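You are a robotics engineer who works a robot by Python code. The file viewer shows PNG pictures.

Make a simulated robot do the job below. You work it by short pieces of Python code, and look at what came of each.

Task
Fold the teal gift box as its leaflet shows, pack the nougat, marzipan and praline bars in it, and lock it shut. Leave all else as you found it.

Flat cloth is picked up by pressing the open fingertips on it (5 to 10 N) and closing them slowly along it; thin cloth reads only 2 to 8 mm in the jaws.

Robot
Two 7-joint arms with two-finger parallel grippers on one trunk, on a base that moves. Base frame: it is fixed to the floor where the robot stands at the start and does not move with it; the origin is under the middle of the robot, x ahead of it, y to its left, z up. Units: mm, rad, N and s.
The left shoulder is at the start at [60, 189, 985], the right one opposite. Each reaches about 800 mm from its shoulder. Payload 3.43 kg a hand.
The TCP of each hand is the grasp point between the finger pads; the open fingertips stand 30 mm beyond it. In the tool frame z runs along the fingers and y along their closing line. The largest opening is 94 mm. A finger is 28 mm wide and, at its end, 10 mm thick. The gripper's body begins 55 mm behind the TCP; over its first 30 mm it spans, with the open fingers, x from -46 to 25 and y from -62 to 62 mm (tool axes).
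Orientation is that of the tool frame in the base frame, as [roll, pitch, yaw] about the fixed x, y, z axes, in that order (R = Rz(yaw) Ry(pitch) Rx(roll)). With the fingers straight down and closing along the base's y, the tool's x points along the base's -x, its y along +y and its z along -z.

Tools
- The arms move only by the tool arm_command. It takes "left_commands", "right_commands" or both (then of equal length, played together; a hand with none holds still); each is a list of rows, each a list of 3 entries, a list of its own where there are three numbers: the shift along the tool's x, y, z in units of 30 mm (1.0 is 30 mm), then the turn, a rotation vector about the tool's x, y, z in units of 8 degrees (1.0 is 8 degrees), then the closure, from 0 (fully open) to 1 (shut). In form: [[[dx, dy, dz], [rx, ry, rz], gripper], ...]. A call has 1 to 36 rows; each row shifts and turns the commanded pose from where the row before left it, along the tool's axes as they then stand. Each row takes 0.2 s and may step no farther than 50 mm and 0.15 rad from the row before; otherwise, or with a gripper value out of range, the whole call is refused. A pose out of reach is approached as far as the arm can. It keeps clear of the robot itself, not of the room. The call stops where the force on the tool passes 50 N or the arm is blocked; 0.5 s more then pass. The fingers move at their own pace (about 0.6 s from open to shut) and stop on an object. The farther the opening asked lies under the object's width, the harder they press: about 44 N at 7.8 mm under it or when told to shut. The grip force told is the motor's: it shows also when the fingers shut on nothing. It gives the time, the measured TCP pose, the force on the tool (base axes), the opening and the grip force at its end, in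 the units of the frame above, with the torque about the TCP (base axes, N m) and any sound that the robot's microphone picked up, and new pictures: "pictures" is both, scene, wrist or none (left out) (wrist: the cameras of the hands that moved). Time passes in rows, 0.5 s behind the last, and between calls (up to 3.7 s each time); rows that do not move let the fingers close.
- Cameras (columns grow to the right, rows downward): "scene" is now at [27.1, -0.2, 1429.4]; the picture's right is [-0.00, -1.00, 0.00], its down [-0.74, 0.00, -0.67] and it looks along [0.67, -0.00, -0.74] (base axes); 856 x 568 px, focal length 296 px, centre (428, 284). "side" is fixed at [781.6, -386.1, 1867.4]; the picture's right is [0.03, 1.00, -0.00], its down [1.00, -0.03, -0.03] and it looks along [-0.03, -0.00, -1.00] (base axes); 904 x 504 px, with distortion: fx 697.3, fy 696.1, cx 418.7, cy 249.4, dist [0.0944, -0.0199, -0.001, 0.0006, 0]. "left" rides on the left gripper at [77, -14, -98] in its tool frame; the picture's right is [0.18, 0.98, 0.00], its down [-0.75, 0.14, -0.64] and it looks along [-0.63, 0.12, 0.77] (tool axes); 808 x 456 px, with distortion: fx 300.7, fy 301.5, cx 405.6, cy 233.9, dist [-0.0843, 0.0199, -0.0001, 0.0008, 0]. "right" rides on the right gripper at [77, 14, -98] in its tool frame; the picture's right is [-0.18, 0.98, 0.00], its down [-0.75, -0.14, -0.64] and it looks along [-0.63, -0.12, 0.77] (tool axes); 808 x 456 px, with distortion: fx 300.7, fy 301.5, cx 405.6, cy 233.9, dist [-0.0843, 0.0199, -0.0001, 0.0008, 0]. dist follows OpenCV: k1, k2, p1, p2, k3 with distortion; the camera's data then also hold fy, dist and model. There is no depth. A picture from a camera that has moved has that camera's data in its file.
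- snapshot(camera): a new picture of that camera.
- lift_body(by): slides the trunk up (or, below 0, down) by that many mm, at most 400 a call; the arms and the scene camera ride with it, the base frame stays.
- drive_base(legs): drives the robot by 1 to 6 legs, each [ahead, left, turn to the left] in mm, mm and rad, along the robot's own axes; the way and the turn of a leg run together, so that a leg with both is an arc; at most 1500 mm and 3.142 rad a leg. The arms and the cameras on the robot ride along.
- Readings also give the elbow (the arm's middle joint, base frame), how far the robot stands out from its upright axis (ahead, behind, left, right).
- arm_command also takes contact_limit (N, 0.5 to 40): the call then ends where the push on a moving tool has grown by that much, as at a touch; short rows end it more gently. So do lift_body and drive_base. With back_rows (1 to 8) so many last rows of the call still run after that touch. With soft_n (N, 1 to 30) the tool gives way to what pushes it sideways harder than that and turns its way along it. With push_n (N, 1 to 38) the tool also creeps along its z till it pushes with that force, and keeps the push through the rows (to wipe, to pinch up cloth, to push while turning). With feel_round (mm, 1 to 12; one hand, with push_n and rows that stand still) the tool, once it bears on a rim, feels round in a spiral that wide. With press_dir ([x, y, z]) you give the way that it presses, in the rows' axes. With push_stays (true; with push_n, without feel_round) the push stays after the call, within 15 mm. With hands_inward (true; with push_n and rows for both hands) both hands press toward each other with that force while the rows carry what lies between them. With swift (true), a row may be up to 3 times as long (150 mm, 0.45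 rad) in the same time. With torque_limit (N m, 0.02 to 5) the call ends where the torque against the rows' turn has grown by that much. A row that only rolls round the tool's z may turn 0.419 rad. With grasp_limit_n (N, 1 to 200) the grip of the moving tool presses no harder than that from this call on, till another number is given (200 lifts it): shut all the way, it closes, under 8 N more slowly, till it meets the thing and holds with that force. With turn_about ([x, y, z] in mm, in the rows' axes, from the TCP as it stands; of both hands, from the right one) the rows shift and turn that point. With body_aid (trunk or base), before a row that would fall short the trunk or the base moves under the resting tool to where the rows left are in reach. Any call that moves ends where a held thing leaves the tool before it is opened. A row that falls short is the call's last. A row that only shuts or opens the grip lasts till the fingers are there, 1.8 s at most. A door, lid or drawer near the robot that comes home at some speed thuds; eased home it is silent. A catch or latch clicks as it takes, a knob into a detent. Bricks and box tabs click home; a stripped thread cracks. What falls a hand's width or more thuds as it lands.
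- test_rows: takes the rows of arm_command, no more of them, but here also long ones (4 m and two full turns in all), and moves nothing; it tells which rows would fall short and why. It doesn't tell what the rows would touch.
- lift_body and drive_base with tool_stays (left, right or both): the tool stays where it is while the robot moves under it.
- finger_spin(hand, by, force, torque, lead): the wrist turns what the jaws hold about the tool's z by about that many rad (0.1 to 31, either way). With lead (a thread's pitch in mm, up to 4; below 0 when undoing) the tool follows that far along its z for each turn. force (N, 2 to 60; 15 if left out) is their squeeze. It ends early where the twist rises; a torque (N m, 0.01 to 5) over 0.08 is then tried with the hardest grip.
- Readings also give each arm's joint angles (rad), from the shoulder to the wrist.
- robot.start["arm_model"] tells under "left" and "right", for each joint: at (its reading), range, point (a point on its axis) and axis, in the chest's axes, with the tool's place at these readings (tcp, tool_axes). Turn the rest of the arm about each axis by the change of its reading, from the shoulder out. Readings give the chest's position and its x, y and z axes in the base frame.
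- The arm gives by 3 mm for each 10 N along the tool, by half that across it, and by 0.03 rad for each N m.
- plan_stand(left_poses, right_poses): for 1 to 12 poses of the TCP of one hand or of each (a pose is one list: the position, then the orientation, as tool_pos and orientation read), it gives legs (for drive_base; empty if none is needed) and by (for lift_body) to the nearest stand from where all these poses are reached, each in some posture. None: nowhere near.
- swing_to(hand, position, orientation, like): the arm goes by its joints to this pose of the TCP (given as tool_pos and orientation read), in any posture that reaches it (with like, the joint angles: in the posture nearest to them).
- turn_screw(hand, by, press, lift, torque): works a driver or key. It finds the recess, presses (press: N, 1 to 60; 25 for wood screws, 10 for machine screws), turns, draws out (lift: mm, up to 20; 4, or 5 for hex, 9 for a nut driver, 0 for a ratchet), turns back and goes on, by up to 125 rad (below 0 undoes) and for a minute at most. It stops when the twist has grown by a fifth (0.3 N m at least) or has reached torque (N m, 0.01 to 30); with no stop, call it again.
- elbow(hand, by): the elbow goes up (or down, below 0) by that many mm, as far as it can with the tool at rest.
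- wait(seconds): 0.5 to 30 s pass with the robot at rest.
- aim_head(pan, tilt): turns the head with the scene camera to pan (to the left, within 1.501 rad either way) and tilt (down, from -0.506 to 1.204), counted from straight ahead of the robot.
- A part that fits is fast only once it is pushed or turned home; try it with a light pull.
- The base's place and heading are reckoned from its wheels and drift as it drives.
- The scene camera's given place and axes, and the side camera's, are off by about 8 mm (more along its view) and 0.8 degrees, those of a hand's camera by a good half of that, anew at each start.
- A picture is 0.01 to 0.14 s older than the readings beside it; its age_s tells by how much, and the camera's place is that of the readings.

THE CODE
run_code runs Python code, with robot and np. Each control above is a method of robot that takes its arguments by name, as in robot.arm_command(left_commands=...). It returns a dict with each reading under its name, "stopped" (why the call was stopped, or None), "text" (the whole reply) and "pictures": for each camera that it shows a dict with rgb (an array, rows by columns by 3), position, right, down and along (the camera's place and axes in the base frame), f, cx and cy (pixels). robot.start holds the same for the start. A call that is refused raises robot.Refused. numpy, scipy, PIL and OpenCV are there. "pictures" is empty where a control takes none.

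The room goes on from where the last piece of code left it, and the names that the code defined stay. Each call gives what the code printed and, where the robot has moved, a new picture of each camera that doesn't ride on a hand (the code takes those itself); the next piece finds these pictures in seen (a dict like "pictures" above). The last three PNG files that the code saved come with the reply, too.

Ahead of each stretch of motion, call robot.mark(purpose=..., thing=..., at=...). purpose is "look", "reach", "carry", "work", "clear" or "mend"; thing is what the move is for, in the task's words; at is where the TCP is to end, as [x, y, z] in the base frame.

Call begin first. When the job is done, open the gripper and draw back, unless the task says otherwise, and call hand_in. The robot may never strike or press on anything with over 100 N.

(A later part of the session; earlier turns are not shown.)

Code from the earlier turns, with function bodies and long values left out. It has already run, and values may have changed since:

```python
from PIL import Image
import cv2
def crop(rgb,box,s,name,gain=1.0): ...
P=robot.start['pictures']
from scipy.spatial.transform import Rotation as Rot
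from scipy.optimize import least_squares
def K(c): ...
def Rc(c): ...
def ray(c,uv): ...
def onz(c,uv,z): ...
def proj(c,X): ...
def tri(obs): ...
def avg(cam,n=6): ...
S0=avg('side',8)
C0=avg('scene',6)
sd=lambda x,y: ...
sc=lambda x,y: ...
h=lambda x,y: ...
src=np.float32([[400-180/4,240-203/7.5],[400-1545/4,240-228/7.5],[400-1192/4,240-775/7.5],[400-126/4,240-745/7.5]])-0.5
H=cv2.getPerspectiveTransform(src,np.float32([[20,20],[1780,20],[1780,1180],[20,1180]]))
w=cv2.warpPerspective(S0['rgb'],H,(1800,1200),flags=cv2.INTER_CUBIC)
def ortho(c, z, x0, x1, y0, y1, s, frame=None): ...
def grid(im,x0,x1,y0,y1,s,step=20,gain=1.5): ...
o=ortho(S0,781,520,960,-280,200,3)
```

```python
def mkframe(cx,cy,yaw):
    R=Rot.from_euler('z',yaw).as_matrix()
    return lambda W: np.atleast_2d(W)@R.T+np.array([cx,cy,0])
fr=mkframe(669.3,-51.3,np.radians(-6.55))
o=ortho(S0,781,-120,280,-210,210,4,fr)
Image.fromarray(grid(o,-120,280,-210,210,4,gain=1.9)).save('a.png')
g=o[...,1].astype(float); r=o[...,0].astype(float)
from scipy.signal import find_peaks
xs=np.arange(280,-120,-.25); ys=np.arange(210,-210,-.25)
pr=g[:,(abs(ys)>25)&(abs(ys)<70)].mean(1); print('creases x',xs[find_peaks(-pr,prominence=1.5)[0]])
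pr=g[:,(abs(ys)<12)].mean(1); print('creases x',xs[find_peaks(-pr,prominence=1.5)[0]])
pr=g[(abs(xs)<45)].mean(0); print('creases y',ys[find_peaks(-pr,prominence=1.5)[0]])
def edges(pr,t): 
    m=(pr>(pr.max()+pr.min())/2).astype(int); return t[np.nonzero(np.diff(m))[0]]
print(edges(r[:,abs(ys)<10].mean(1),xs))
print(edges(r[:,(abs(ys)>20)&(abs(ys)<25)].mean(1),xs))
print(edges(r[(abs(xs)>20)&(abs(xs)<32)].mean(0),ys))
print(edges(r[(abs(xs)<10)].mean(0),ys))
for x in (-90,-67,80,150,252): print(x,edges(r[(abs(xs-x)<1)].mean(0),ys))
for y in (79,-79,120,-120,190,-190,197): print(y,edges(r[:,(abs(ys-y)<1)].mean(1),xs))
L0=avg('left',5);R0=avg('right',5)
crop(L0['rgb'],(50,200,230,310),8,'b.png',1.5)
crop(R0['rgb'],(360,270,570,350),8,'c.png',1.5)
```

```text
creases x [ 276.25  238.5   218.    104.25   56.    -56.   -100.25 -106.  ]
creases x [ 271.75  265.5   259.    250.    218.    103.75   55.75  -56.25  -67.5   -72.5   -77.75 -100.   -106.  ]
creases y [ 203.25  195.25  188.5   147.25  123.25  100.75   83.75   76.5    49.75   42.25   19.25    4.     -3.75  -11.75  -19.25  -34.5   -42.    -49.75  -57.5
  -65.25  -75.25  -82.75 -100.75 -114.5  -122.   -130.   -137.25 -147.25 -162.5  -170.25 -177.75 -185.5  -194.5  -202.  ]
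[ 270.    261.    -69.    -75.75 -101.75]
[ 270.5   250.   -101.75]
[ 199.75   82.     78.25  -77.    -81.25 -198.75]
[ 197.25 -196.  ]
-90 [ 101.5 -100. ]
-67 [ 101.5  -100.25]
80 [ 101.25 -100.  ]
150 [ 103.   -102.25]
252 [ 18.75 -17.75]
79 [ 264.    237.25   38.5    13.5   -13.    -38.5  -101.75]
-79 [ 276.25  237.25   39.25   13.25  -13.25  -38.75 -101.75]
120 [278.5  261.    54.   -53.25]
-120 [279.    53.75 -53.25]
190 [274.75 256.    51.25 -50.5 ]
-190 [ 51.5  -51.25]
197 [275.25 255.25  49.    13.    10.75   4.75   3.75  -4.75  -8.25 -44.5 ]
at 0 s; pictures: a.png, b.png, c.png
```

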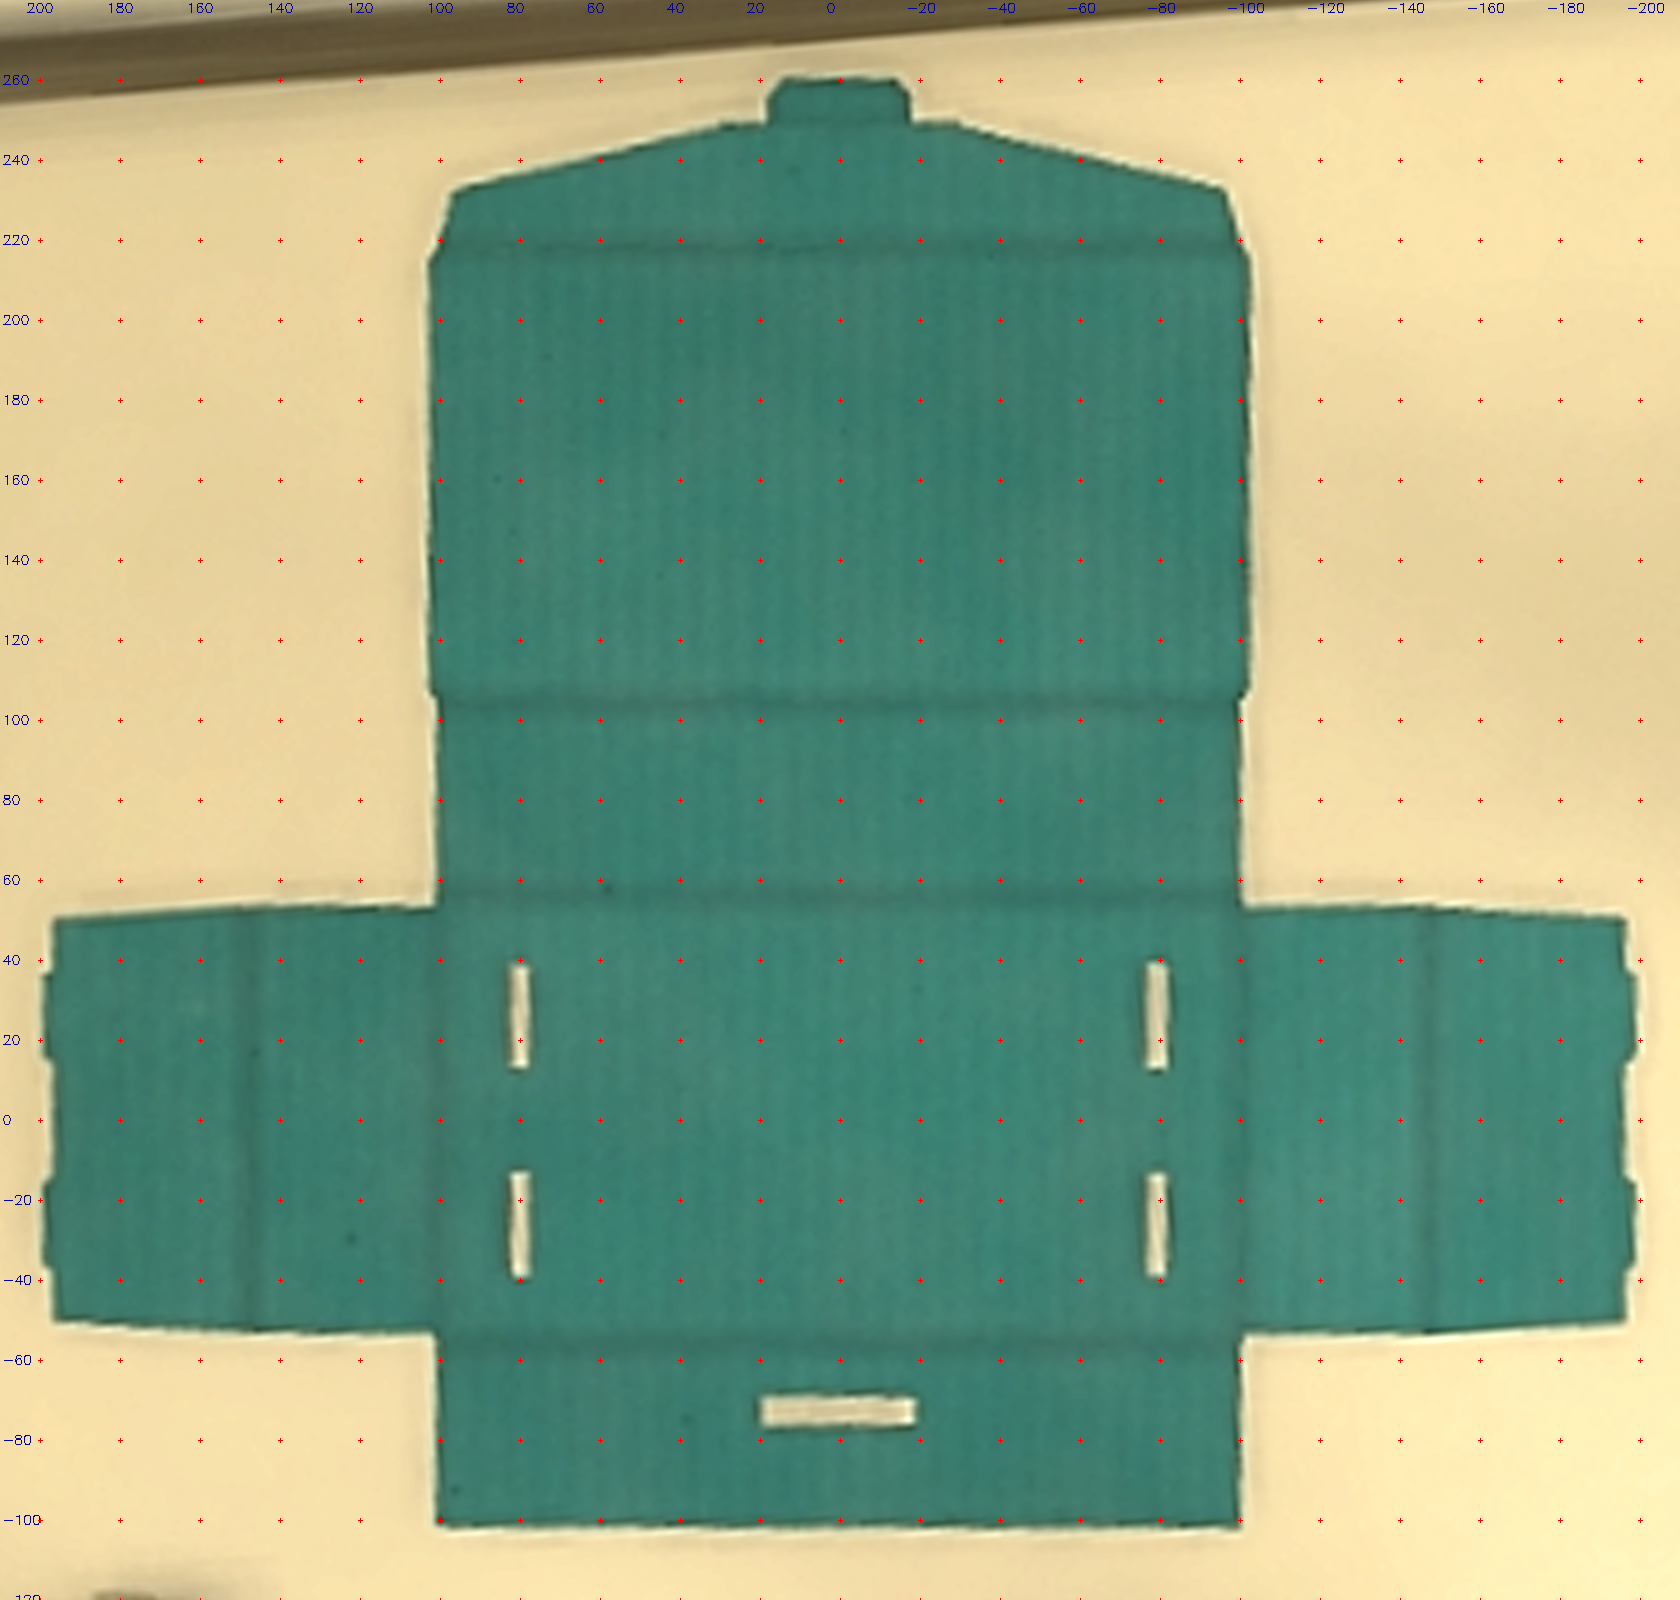

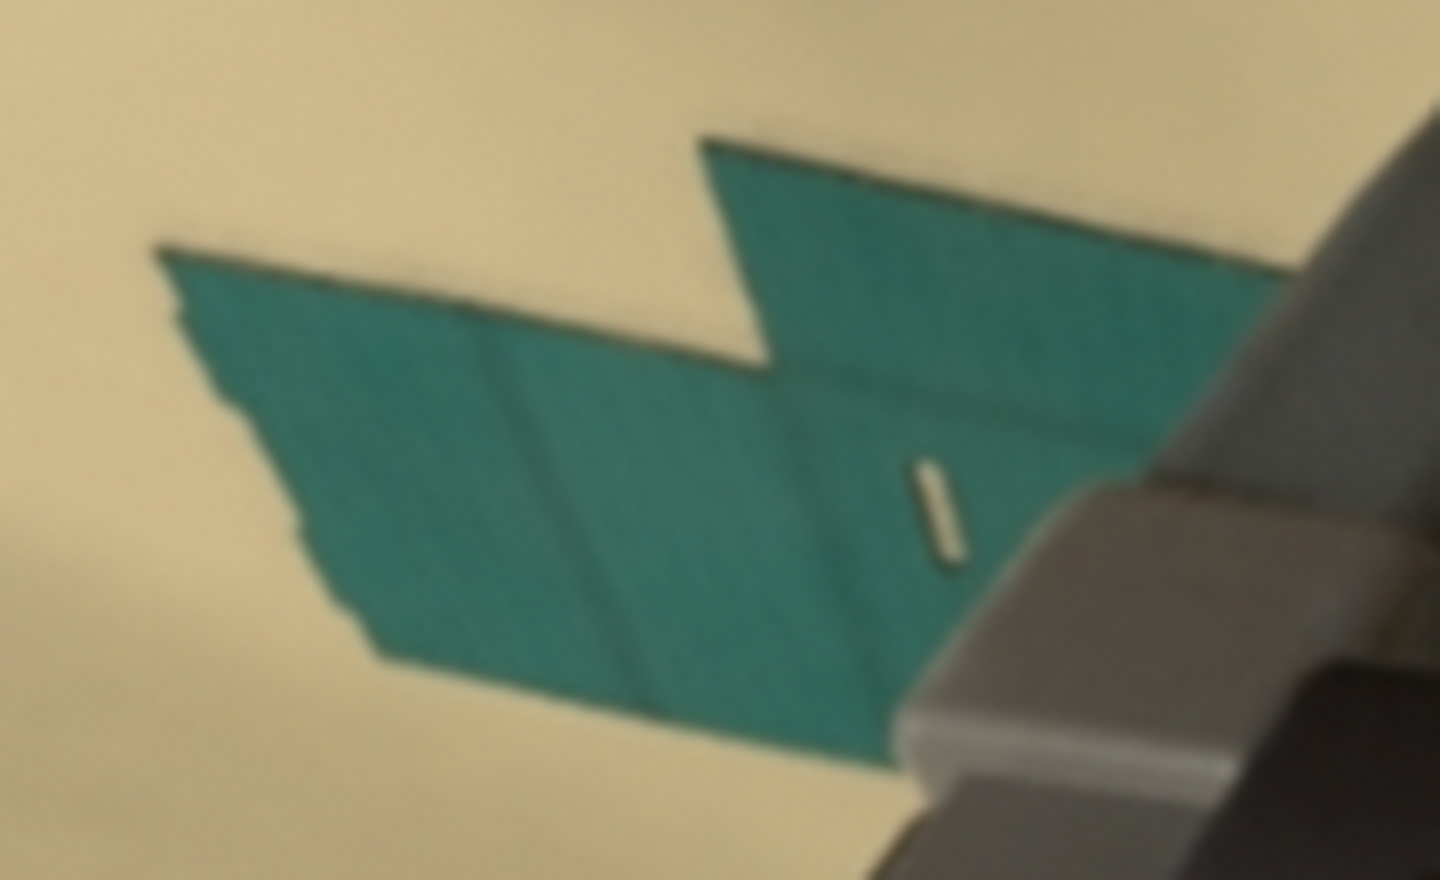

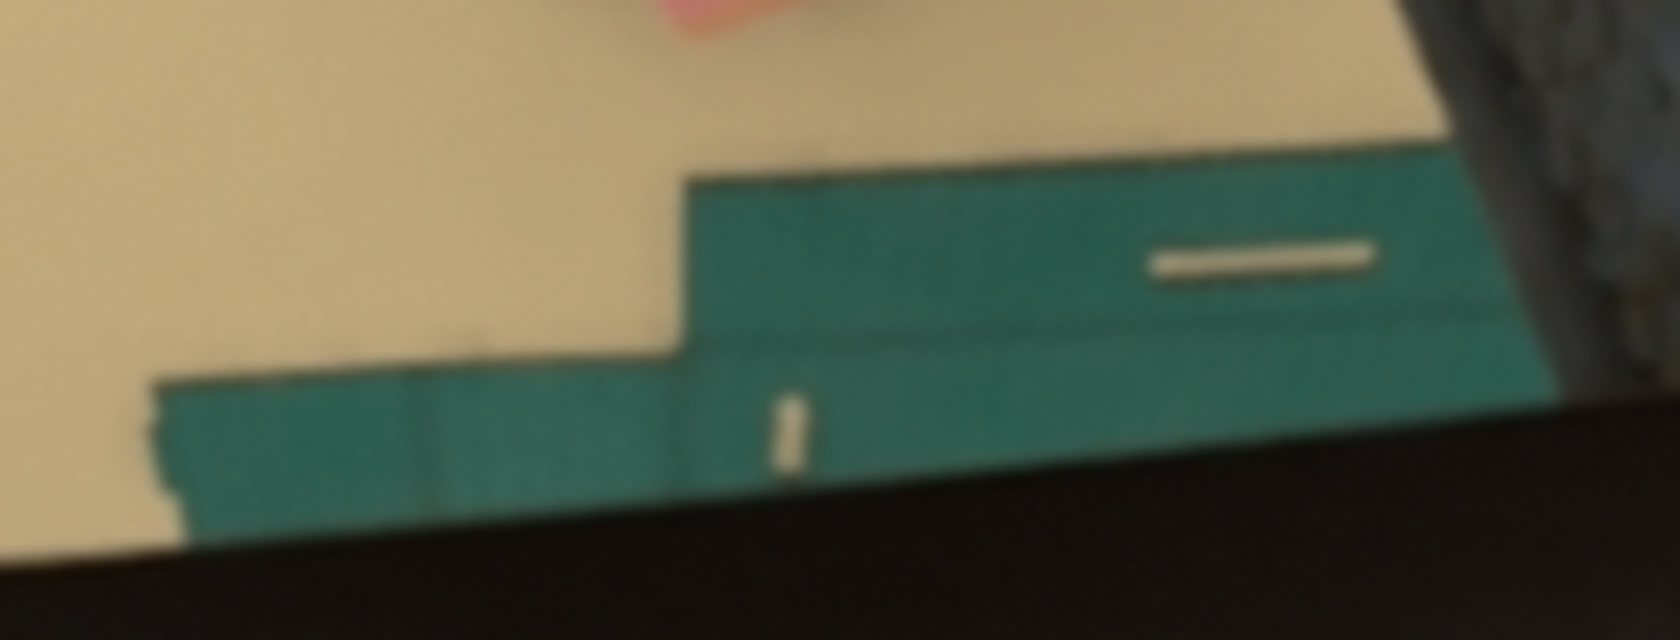

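```python
def pose(r,hand): return np.array(r[hand+'_tool_pos'],float),Rot.from_euler('xyz',r[hand+'_orientation']).as_matrix()
p,R=pose(robot.start,'right')
ims=[]
for cam,hand in ((R0,'right'),(L0,'left')):
    p,R=pose(robot.start,hand)
    for yy in (-47,47):
        f=lambda W:(np.stack([W[:,1],np.full(len(W),yy),W[:,0]],1))@R.T+p
        ims.append(grid(ortho(cam,0,-60,45,-35,35,6,f),-60,45,-35,35,6,10,2.5))
Image.fromarray(np.hstack(ims)).save('a.png')
crop(C0['rgb'],(455,280,560,370),12,'b.png',2.5)
crop(C0['rgb'],(295,255,400,345),12,'c.png',2.5)
# walls
print('floor corner',onz(C0,(347,420),0),onz(C0,(340,455),0),onz(L0,h(915,235),0),onz(L0,h(955,95),0),onz(R0,h(1140,280),0),onz(R0,h(1175,40),0))
print(tri([(L0,h(955,92)),(R0,h(1175,35))]))
print(tri([(L0,h(975,265)),(C0,sc(67,820)),(S0,(818,6))]))
print('leg',onz(L0,h(825,93),0),onz(R0,h(1040,100),0),onz(R0,h(395,212),0))
```

```text
floor corner [480.04 371.46   0.  ] [337.34 375.49   0.  ] [622.53 382.64   0.  ] [400.72 381.77   0.  ] [770.23 382.96   0.  ] [391.81 385.3    0.  ]
(array([390.35, 380.13,   6.32]), [array([ 0.9, -2. ]), array([-0.7,  2.5])])
(array([394.15, 234.42, 776.61]), [array([-0.4, -5.8]), array([-0.5, -1.7]), array([-0.1,  0.9])])
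leg [437.   185.02   0.  ] [442.3  187.54   0.  ] [ 400.28 -899.83    0.  ]
at 0 s; pictures: a.png, b.png, c.png
```

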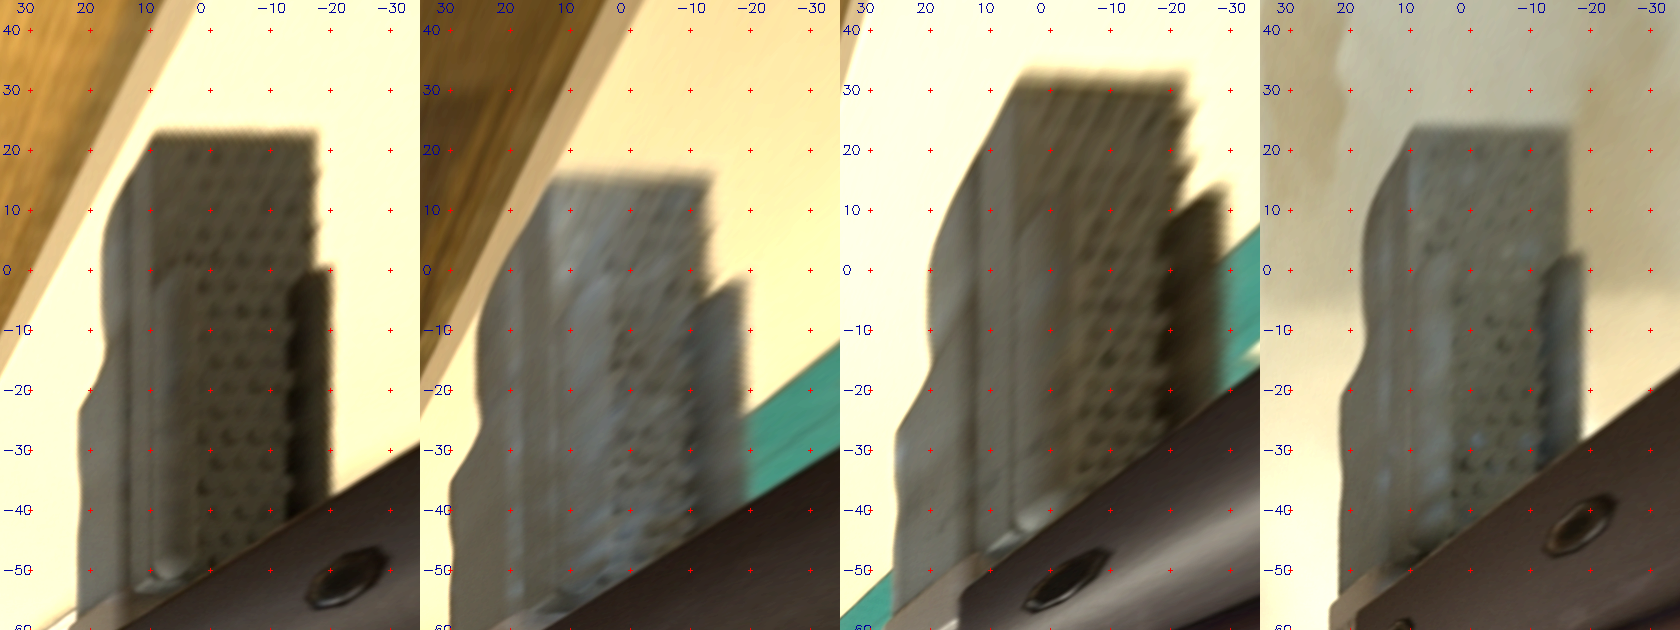

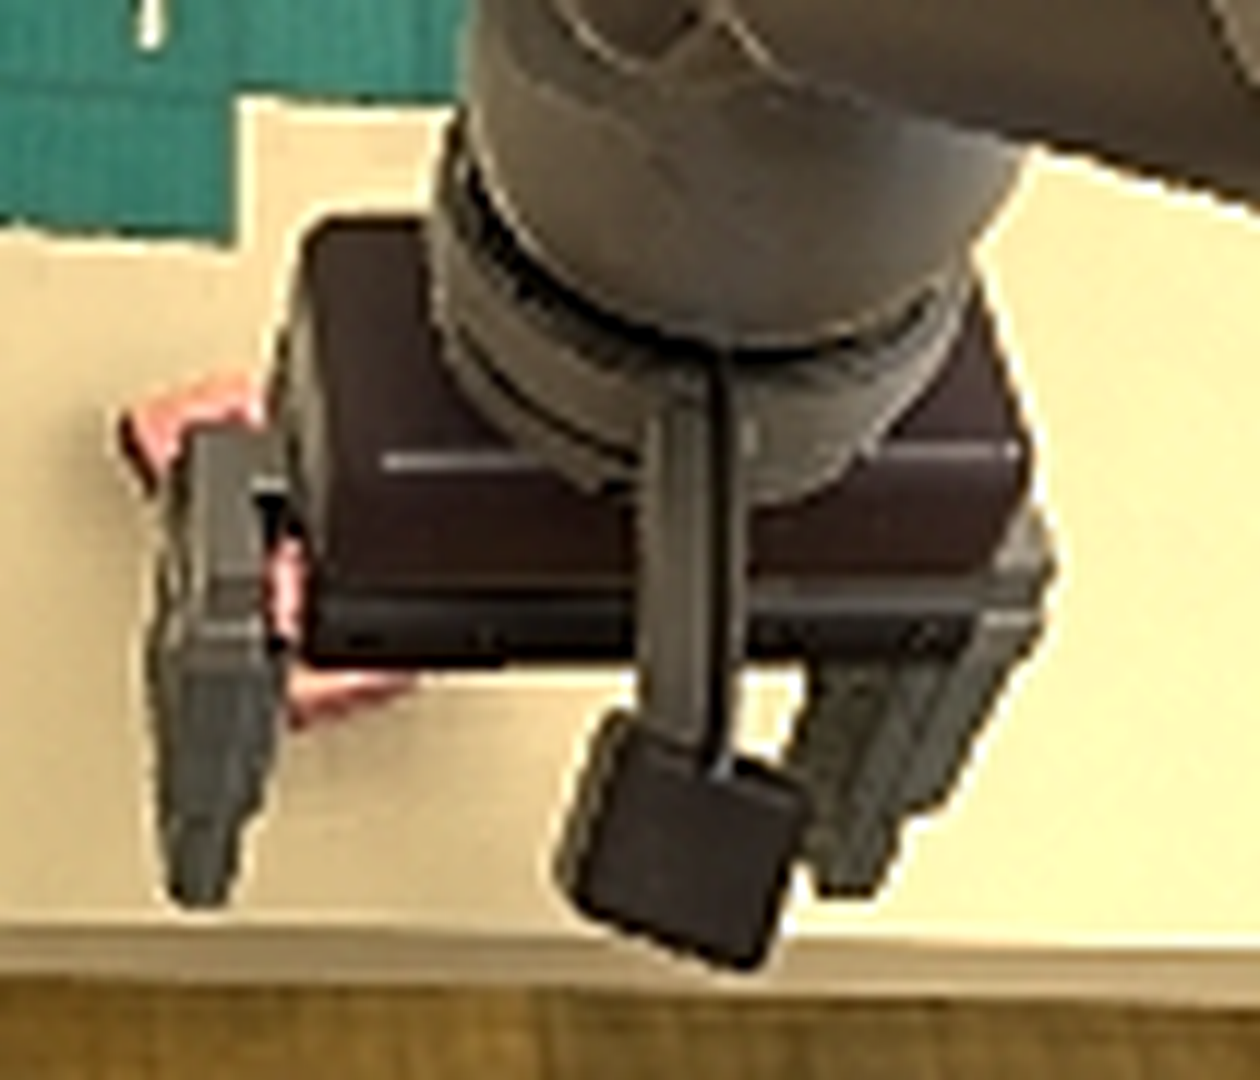

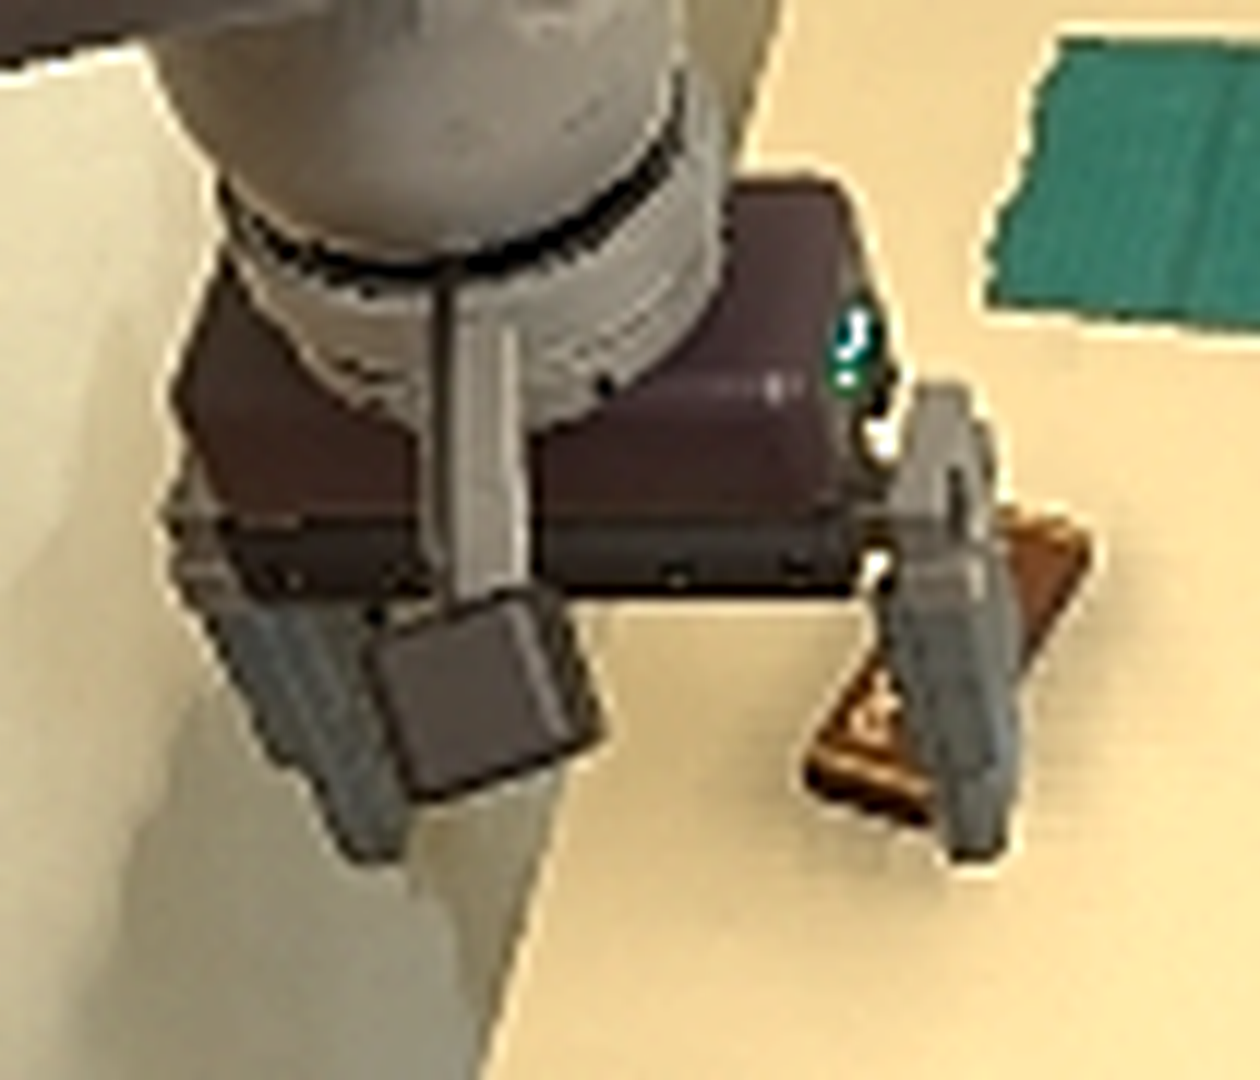

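```python
AM=robot.start['arm_model']
def fk(hand,q,pts=False):
    m=AM[hand];R=np.eye(3);t=np.zeros(3);out=[]
    for i in range(7):
        a=np.array(m['axis'][i]);a=a/np.linalg.norm(a);p=np.array(m['point'][i])
        out.append(R@p+t)
        Ri=Rot.from_rotvec(a*(q[i]-m['at'][i])).as_matrix()
        t=t+R@(p-Ri@p);R=R@Ri
    T=R@np.array(m['tcp'])+t;A=R@np.array(m['tool_axes']).T
    return (T,A,out) if pts else (T,A)
def ik(hand,p,R,chest,q0=None):
    m=AM[hand];rg=np.array(m['range']);q0=np.clip(np.array(m['at'] if q0 is None else q0),rg[:,0]+.021,rg[:,1]-.021)
    def f(q):
        T,A=fk(hand,q);return np.r_[T+chest-p,200*Rot.from_matrix(A@R.T).as_rotvec(),0.3*(q-q0)]
    s=least_squares(f,q0,bounds=(rg[:,0]+.02,rg[:,1]-.02));return np.linalg.norm(s.fun[:6]),s.x
DOWN=np.diag([-1.,1,-1])
def rz(d): return Rot.from_euler('z',d,degrees=True).as_matrix()
def rx(d): return Rot.from_euler('x',d,degrees=True).as_matrix()
def ry(d): return Rot.from_euler('y',d,degrees=True).as_matrix()
for n,uv in dict(m=(217,49),n=(576,64),p=(764,92)).items(): print(n,onz(S0,uv,800))
tests=[('left',(690,110,810),0),('left',(680,20,930),0),('left',(810,50,810),0),('left',(790,-30,980),0),('left',(520,145,812),-20),('left',(680,-40,812),-90),
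('right',(650,-210,810),0),('right',(660,-120,930),0),('right',(790,-180,810),0),('right',(470,-140,812),20),('right',(425,-690,812),-55),('right',(425,-690,900),-55),('right',(590,-60,810),83),('right',(590,-60,900),83)]
for ch in ([200,-30,1135],[220,-30,1165]):
    print(ch)
    for hnd,p,yw in tests:
        e,q=ik(hnd,np.array(p),rz(yw)@DOWN,np.array(ch));print(hnd,p,yw,round(e,1),q)
o=ortho(S0,800,370,600,-760,220,1.8);Image.fromarray(grid(o,370,600,-760,220,1.8,40)).save('a.png')
```

```text
m [ 428.21 -683.65  800.  ]
n [ 469.14 -136.92  800.  ]
p [525.38 140.06 800.  ]
[200, -30, 1135]
left (690, 110, 810) 0 0.0 [-0.11  0.91  0.37  1.42  0.    0.44  0.11]
left (680, 20, 930) 0 0.0 [-0.32  0.66  0.29  1.52  0.    0.67  0.32]
left (810, 50, 810) 0 0.7 [-0.2   1.54 -0.21  0.87  0.    0.94  0.2 ]
left (790, -30, 980) 0 22.2 [-0.34  1.08 -0.22  1.24  0.    0.94  0.34]
left (520, 145, 812) -20 0.0 [-0.05  0.48  0.81  1.89 -0.   -0.03 -0.29]
left (680, -40, 812) -90 0.0 [-0.44  1.    0.29  1.31  0.    0.54 -1.13]
right (650, -210, 810) 0 0.0 [-0.02  0.81  0.43  1.59  0.    0.3   0.02]
right (660, -120, 930) 0 0.0 [-0.24  0.58  0.31  1.65  0.    0.59  0.24]
right (790, -180, 810) 0 0.0 [-0.07  1.29  0.07  0.99  0.    0.79  0.07]
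right (470, -140, 812) 20 0.0 [-0.36  0.42  0.88  1.97 -0.   -0.13  0.01]
right (425, -690, 812) -55 0.0 [ 1.23  1.14  0.16  1.18 -0.    0.66 -0.27]
right (425, -690, 900) -55 0.0 [ 1.23  0.94  0.15  1.27 -0.    0.78 -0.27]
right (590, -60, 810) 83 0.0 [-0.45  0.75  0.49  1.66  0.    0.24 -1.  ]
right (590, -60, 900) 83 0.0 [-0.45  0.52  0.43  1.79  0.    0.41 -1.  ]
[220, -30, 1165]
left (690, 110, 810) 0 0.0 [-0.12  0.94  0.42  1.44  0.    0.34  0.12]
left (680, 20, 930) 0 0.0 [-0.33  0.66  0.35  1.57  0.    0.56  0.33]
left (810, 50, 810) 0 0.0 [-0.2   1.42  0.04  0.85  0.    0.83  0.2 ]
left (790, -30, 980) 0 8.7 [-0.35  1.12 -0.22  1.26  0.    0.94  0.35]
left (520, 145, 812) -20 0.0 [-0.06  0.55  0.88  1.85 -0.   -0.14 -0.29]
left (680, -40, 812) -90 0.0 [-0.46  1.03  0.33  1.33  0.    0.45 -1.11]
right (650, -210, 810) 0 0.0 [-0.02  0.85  0.49  1.6   0.    0.2   0.02]
right (660, -120, 930) 0 0.0 [-0.25  0.59  0.38  1.7   0.    0.48  0.25]
right (790, -180, 810) 0 0.0 [-0.08  1.29  0.12  1.06  0.    0.68  0.08]
right (470, -140, 812) 20 0.0 [-0.39  0.49  0.97  1.92 -0.   -0.24  0.04]
right (425, -690, 812) -55 0.0 [ 1.27  1.2   0.17  1.16 -0.    0.61 -0.31]
right (425, -690, 900) -55 0.0 [ 1.27  0.98  0.18  1.28 -0.    0.71 -0.31]
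right (590, -60, 810) 83 0.0 [-0.47  0.8   0.55  1.65  0.    0.14 -0.98]
right (590, -60, 900) 83 0.0 [-0.47  0.54  0.49  1.81  0.    0.3  -0.98]
at 0 s; pictures: a.png
```

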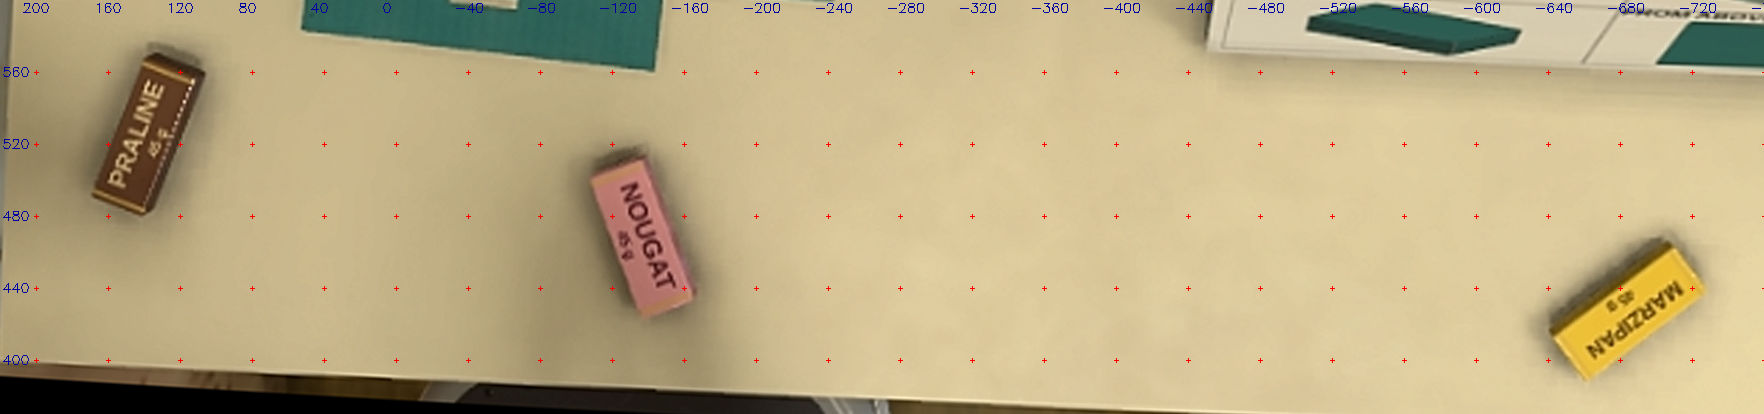

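```python
robot.mark(purpose='reach',thing='teal gift box',at=[583,115,955])
r=robot.drive_base(legs=[[200,-40,0]]);print(r['text'])
if not r['stopped']:
    r=robot.lift_body(by=150,tool_stays='both');print(r['text'])
L1=avg('left',3);R1=avg('right',3);C1=avg('scene',3);S1=avg('side',3);r1=r
crop(L1['rgb'],(0,0,808,456),2,'a.png',1.3)
crop(R1['rgb'],(0,0,808,456),2,'b.png',1.3)
print(robot.snapshot(camera='left').keys())
```

```text
time: 6.1
left_tool_pos: [564.0, 119.2, 954.7]
left_orientation: [3.141, -0.001, 3.14]
left_force: [0.2, -0.1, 0.4]
left_wrist_torque: [0.01, 0.0, 0.02]
left_gripper_width: 94.3
left_grasp_force: 0.0
left_joint angles: [-0.103, 0.051, 0.218, 1.918, 0.0, 0.956, 0.103]
left_elbow: [322.6, 145.4, 1289.2]
right_tool_pos: [500.9, -180.8, 947.3]
right_orientation: [3.141, 0.0, 3.141]
right_force: [-0.4, 0.9, -0.2]
right_wrist_torque: [0.0, -0.03, -0.03]
right_gripper_width: 94.1
right_grasp_force: 0.0
right_joint angles: [-0.176, -0.126, 0.23, 2.152, 0.0, 0.887, 0.175]
right_elbow: [273.7, -219.7, 1298.4]
trunk travel left (down, up): [-557.0, 433.0]
robot x, y, heading: [181.2, -37.0, 0.001]
stands out: [429.0, 247.0, 261.0, 265.0]
chest position: [181.8, -37.1, 985.9]
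chest axes: [[1.0, -0.0008, -0.0008], [0.0008, 1.0, 0.0], [0.0008, 0.0, 1.0]]
head pan, tilt: [-0.002, 0.833]
stops so far: 1
stopped in leg 1: the robot was blocked (the scanner: something stands in the base's way); the commanded pose is now the measured one
dict_keys(['stopped', 'text', 'taken', 'pictures'])
at 6 s; pictures: scene, side, a.png, b.png
```

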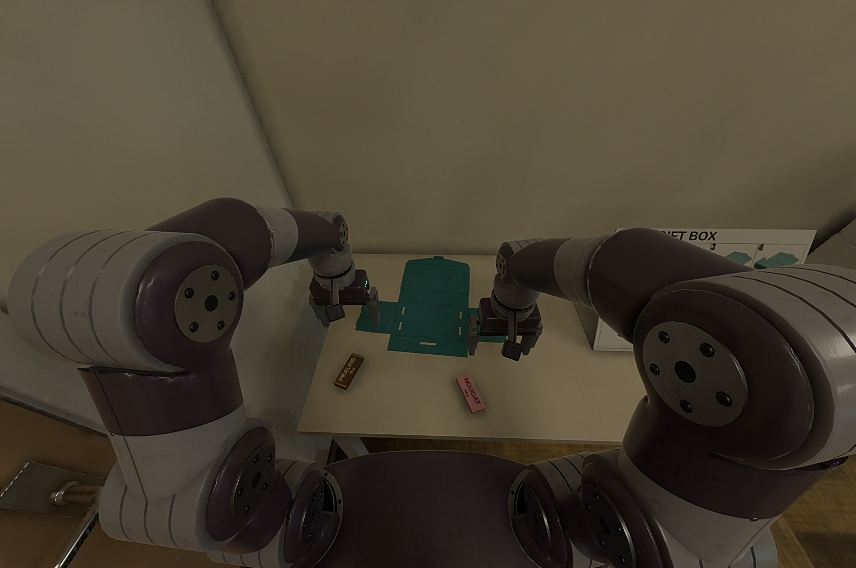

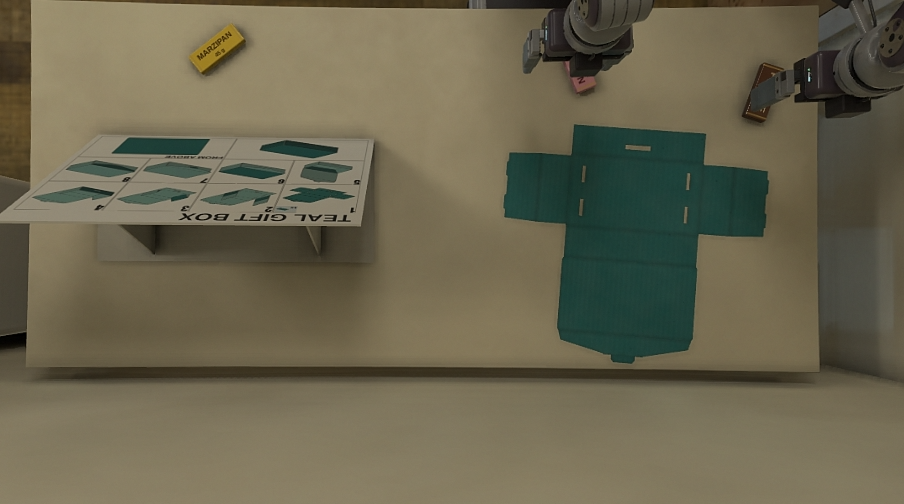

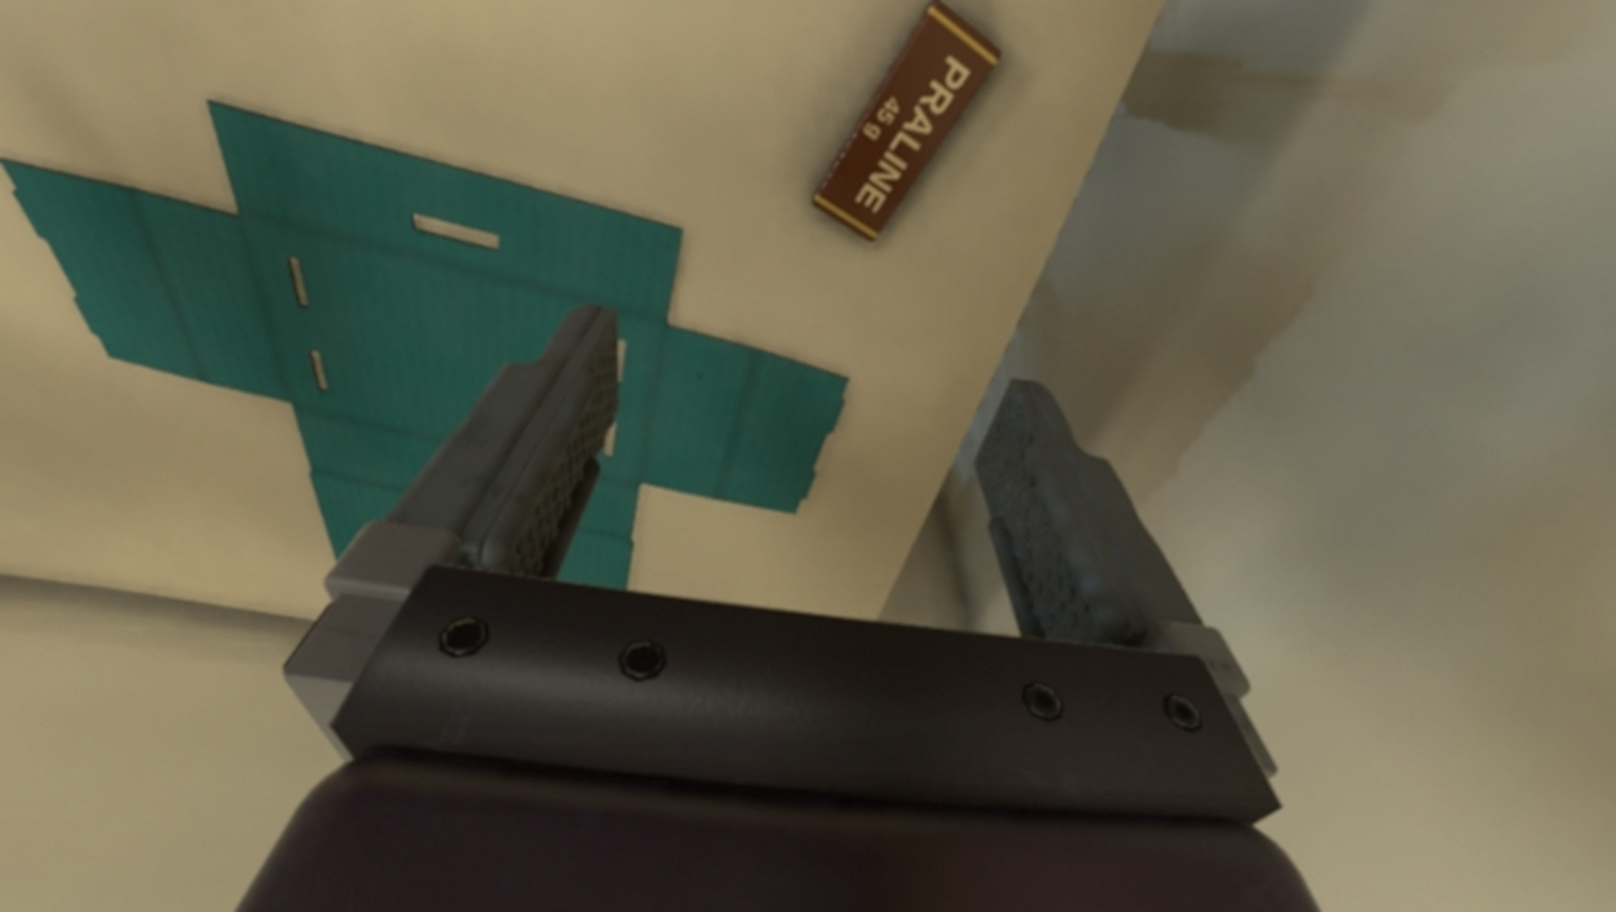

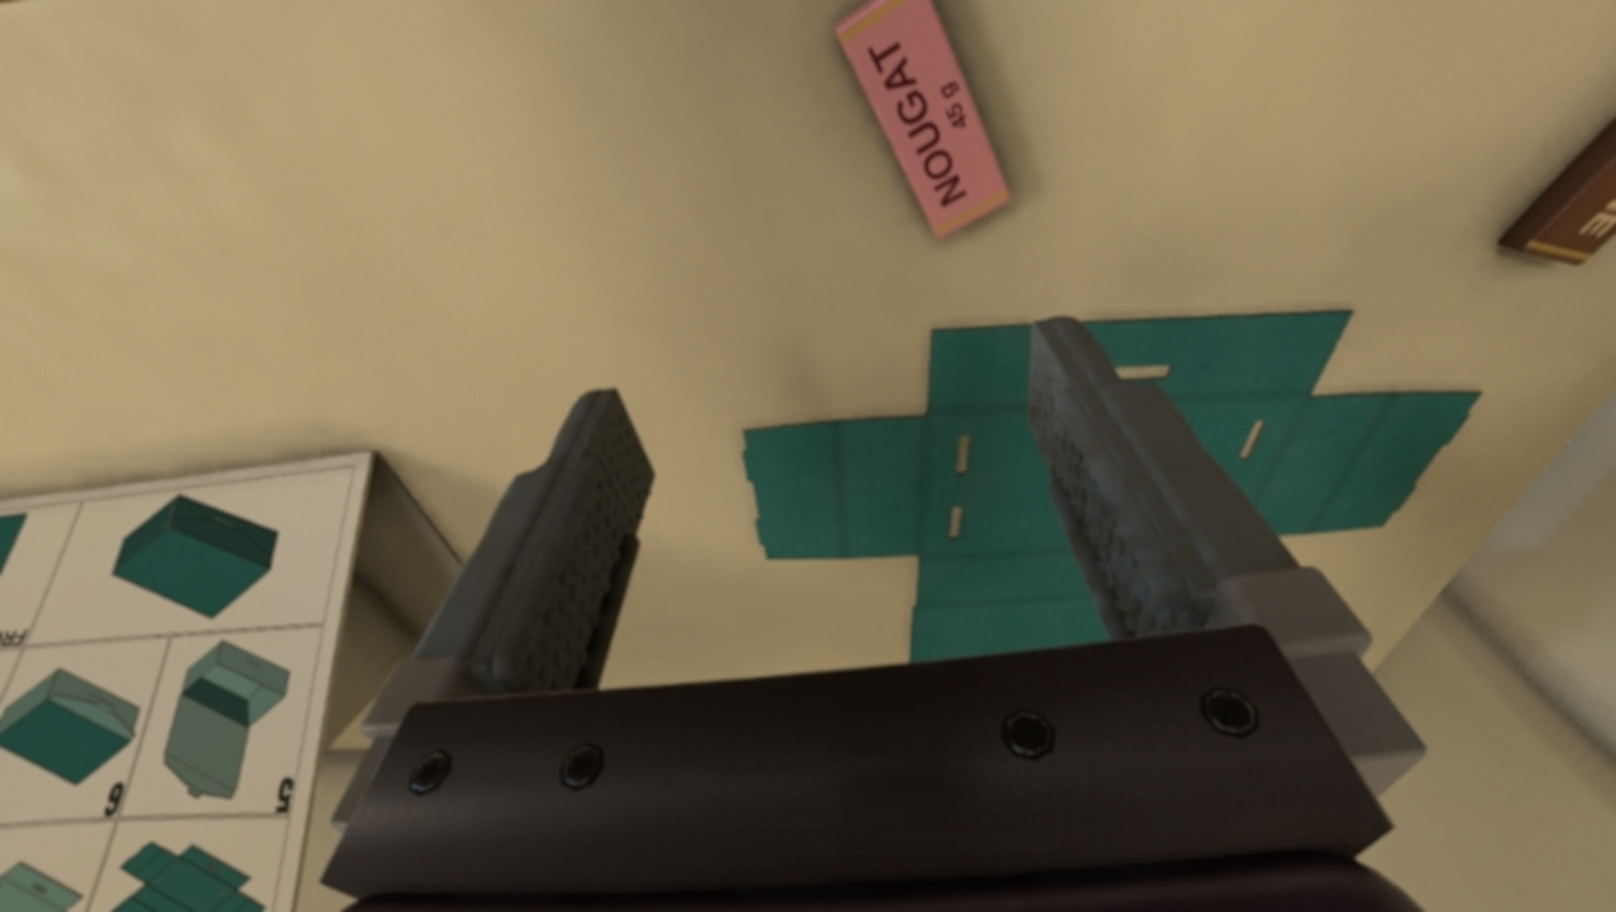

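```python
R1=avg('right',8)
I=Image.fromarray(np.clip(R1['rgb']*1.9,0,255).astype(np.uint8)).crop((0,225,190,456)).rotate(180);I.resize((I.width*6,I.height*6),Image.LANCZOS).save('a.png')
I=Image.fromarray(np.clip(R0['rgb']*1.9,0,255).astype(np.uint8)).crop((0,385,180,456)).rotate(180);I.resize((I.width*9,I.height*9),Image.LANCZOS).save('b.png')
a=cv2.resize(L1['rgb'][135:255,260:340],None,fx=7,fy=7,interpolation=cv2.INTER_CUBIC)
b=cv2.resize(L1['rgb'][160:280,475:535],None,fx=7,fy=7,interpolation=cv2.INTER_CUBIC)
c=cv2.resize(R1['rgb'][170:290,275:335],None,fx=7,fy=7,interpolation=cv2.INTER_CUBIC)
d=cv2.resize(R1['rgb'][140:260,500:560],None,fx=7,fy=7,interpolation=cv2.INTER_CUBIC)
Image.fromarray(np.clip(np.hstack([a,b,c,d])*2.0,0,255).astype(np.uint8)).save('c.png')
```

```text
at 6 s; pictures: a.png, b.png, c.png
```

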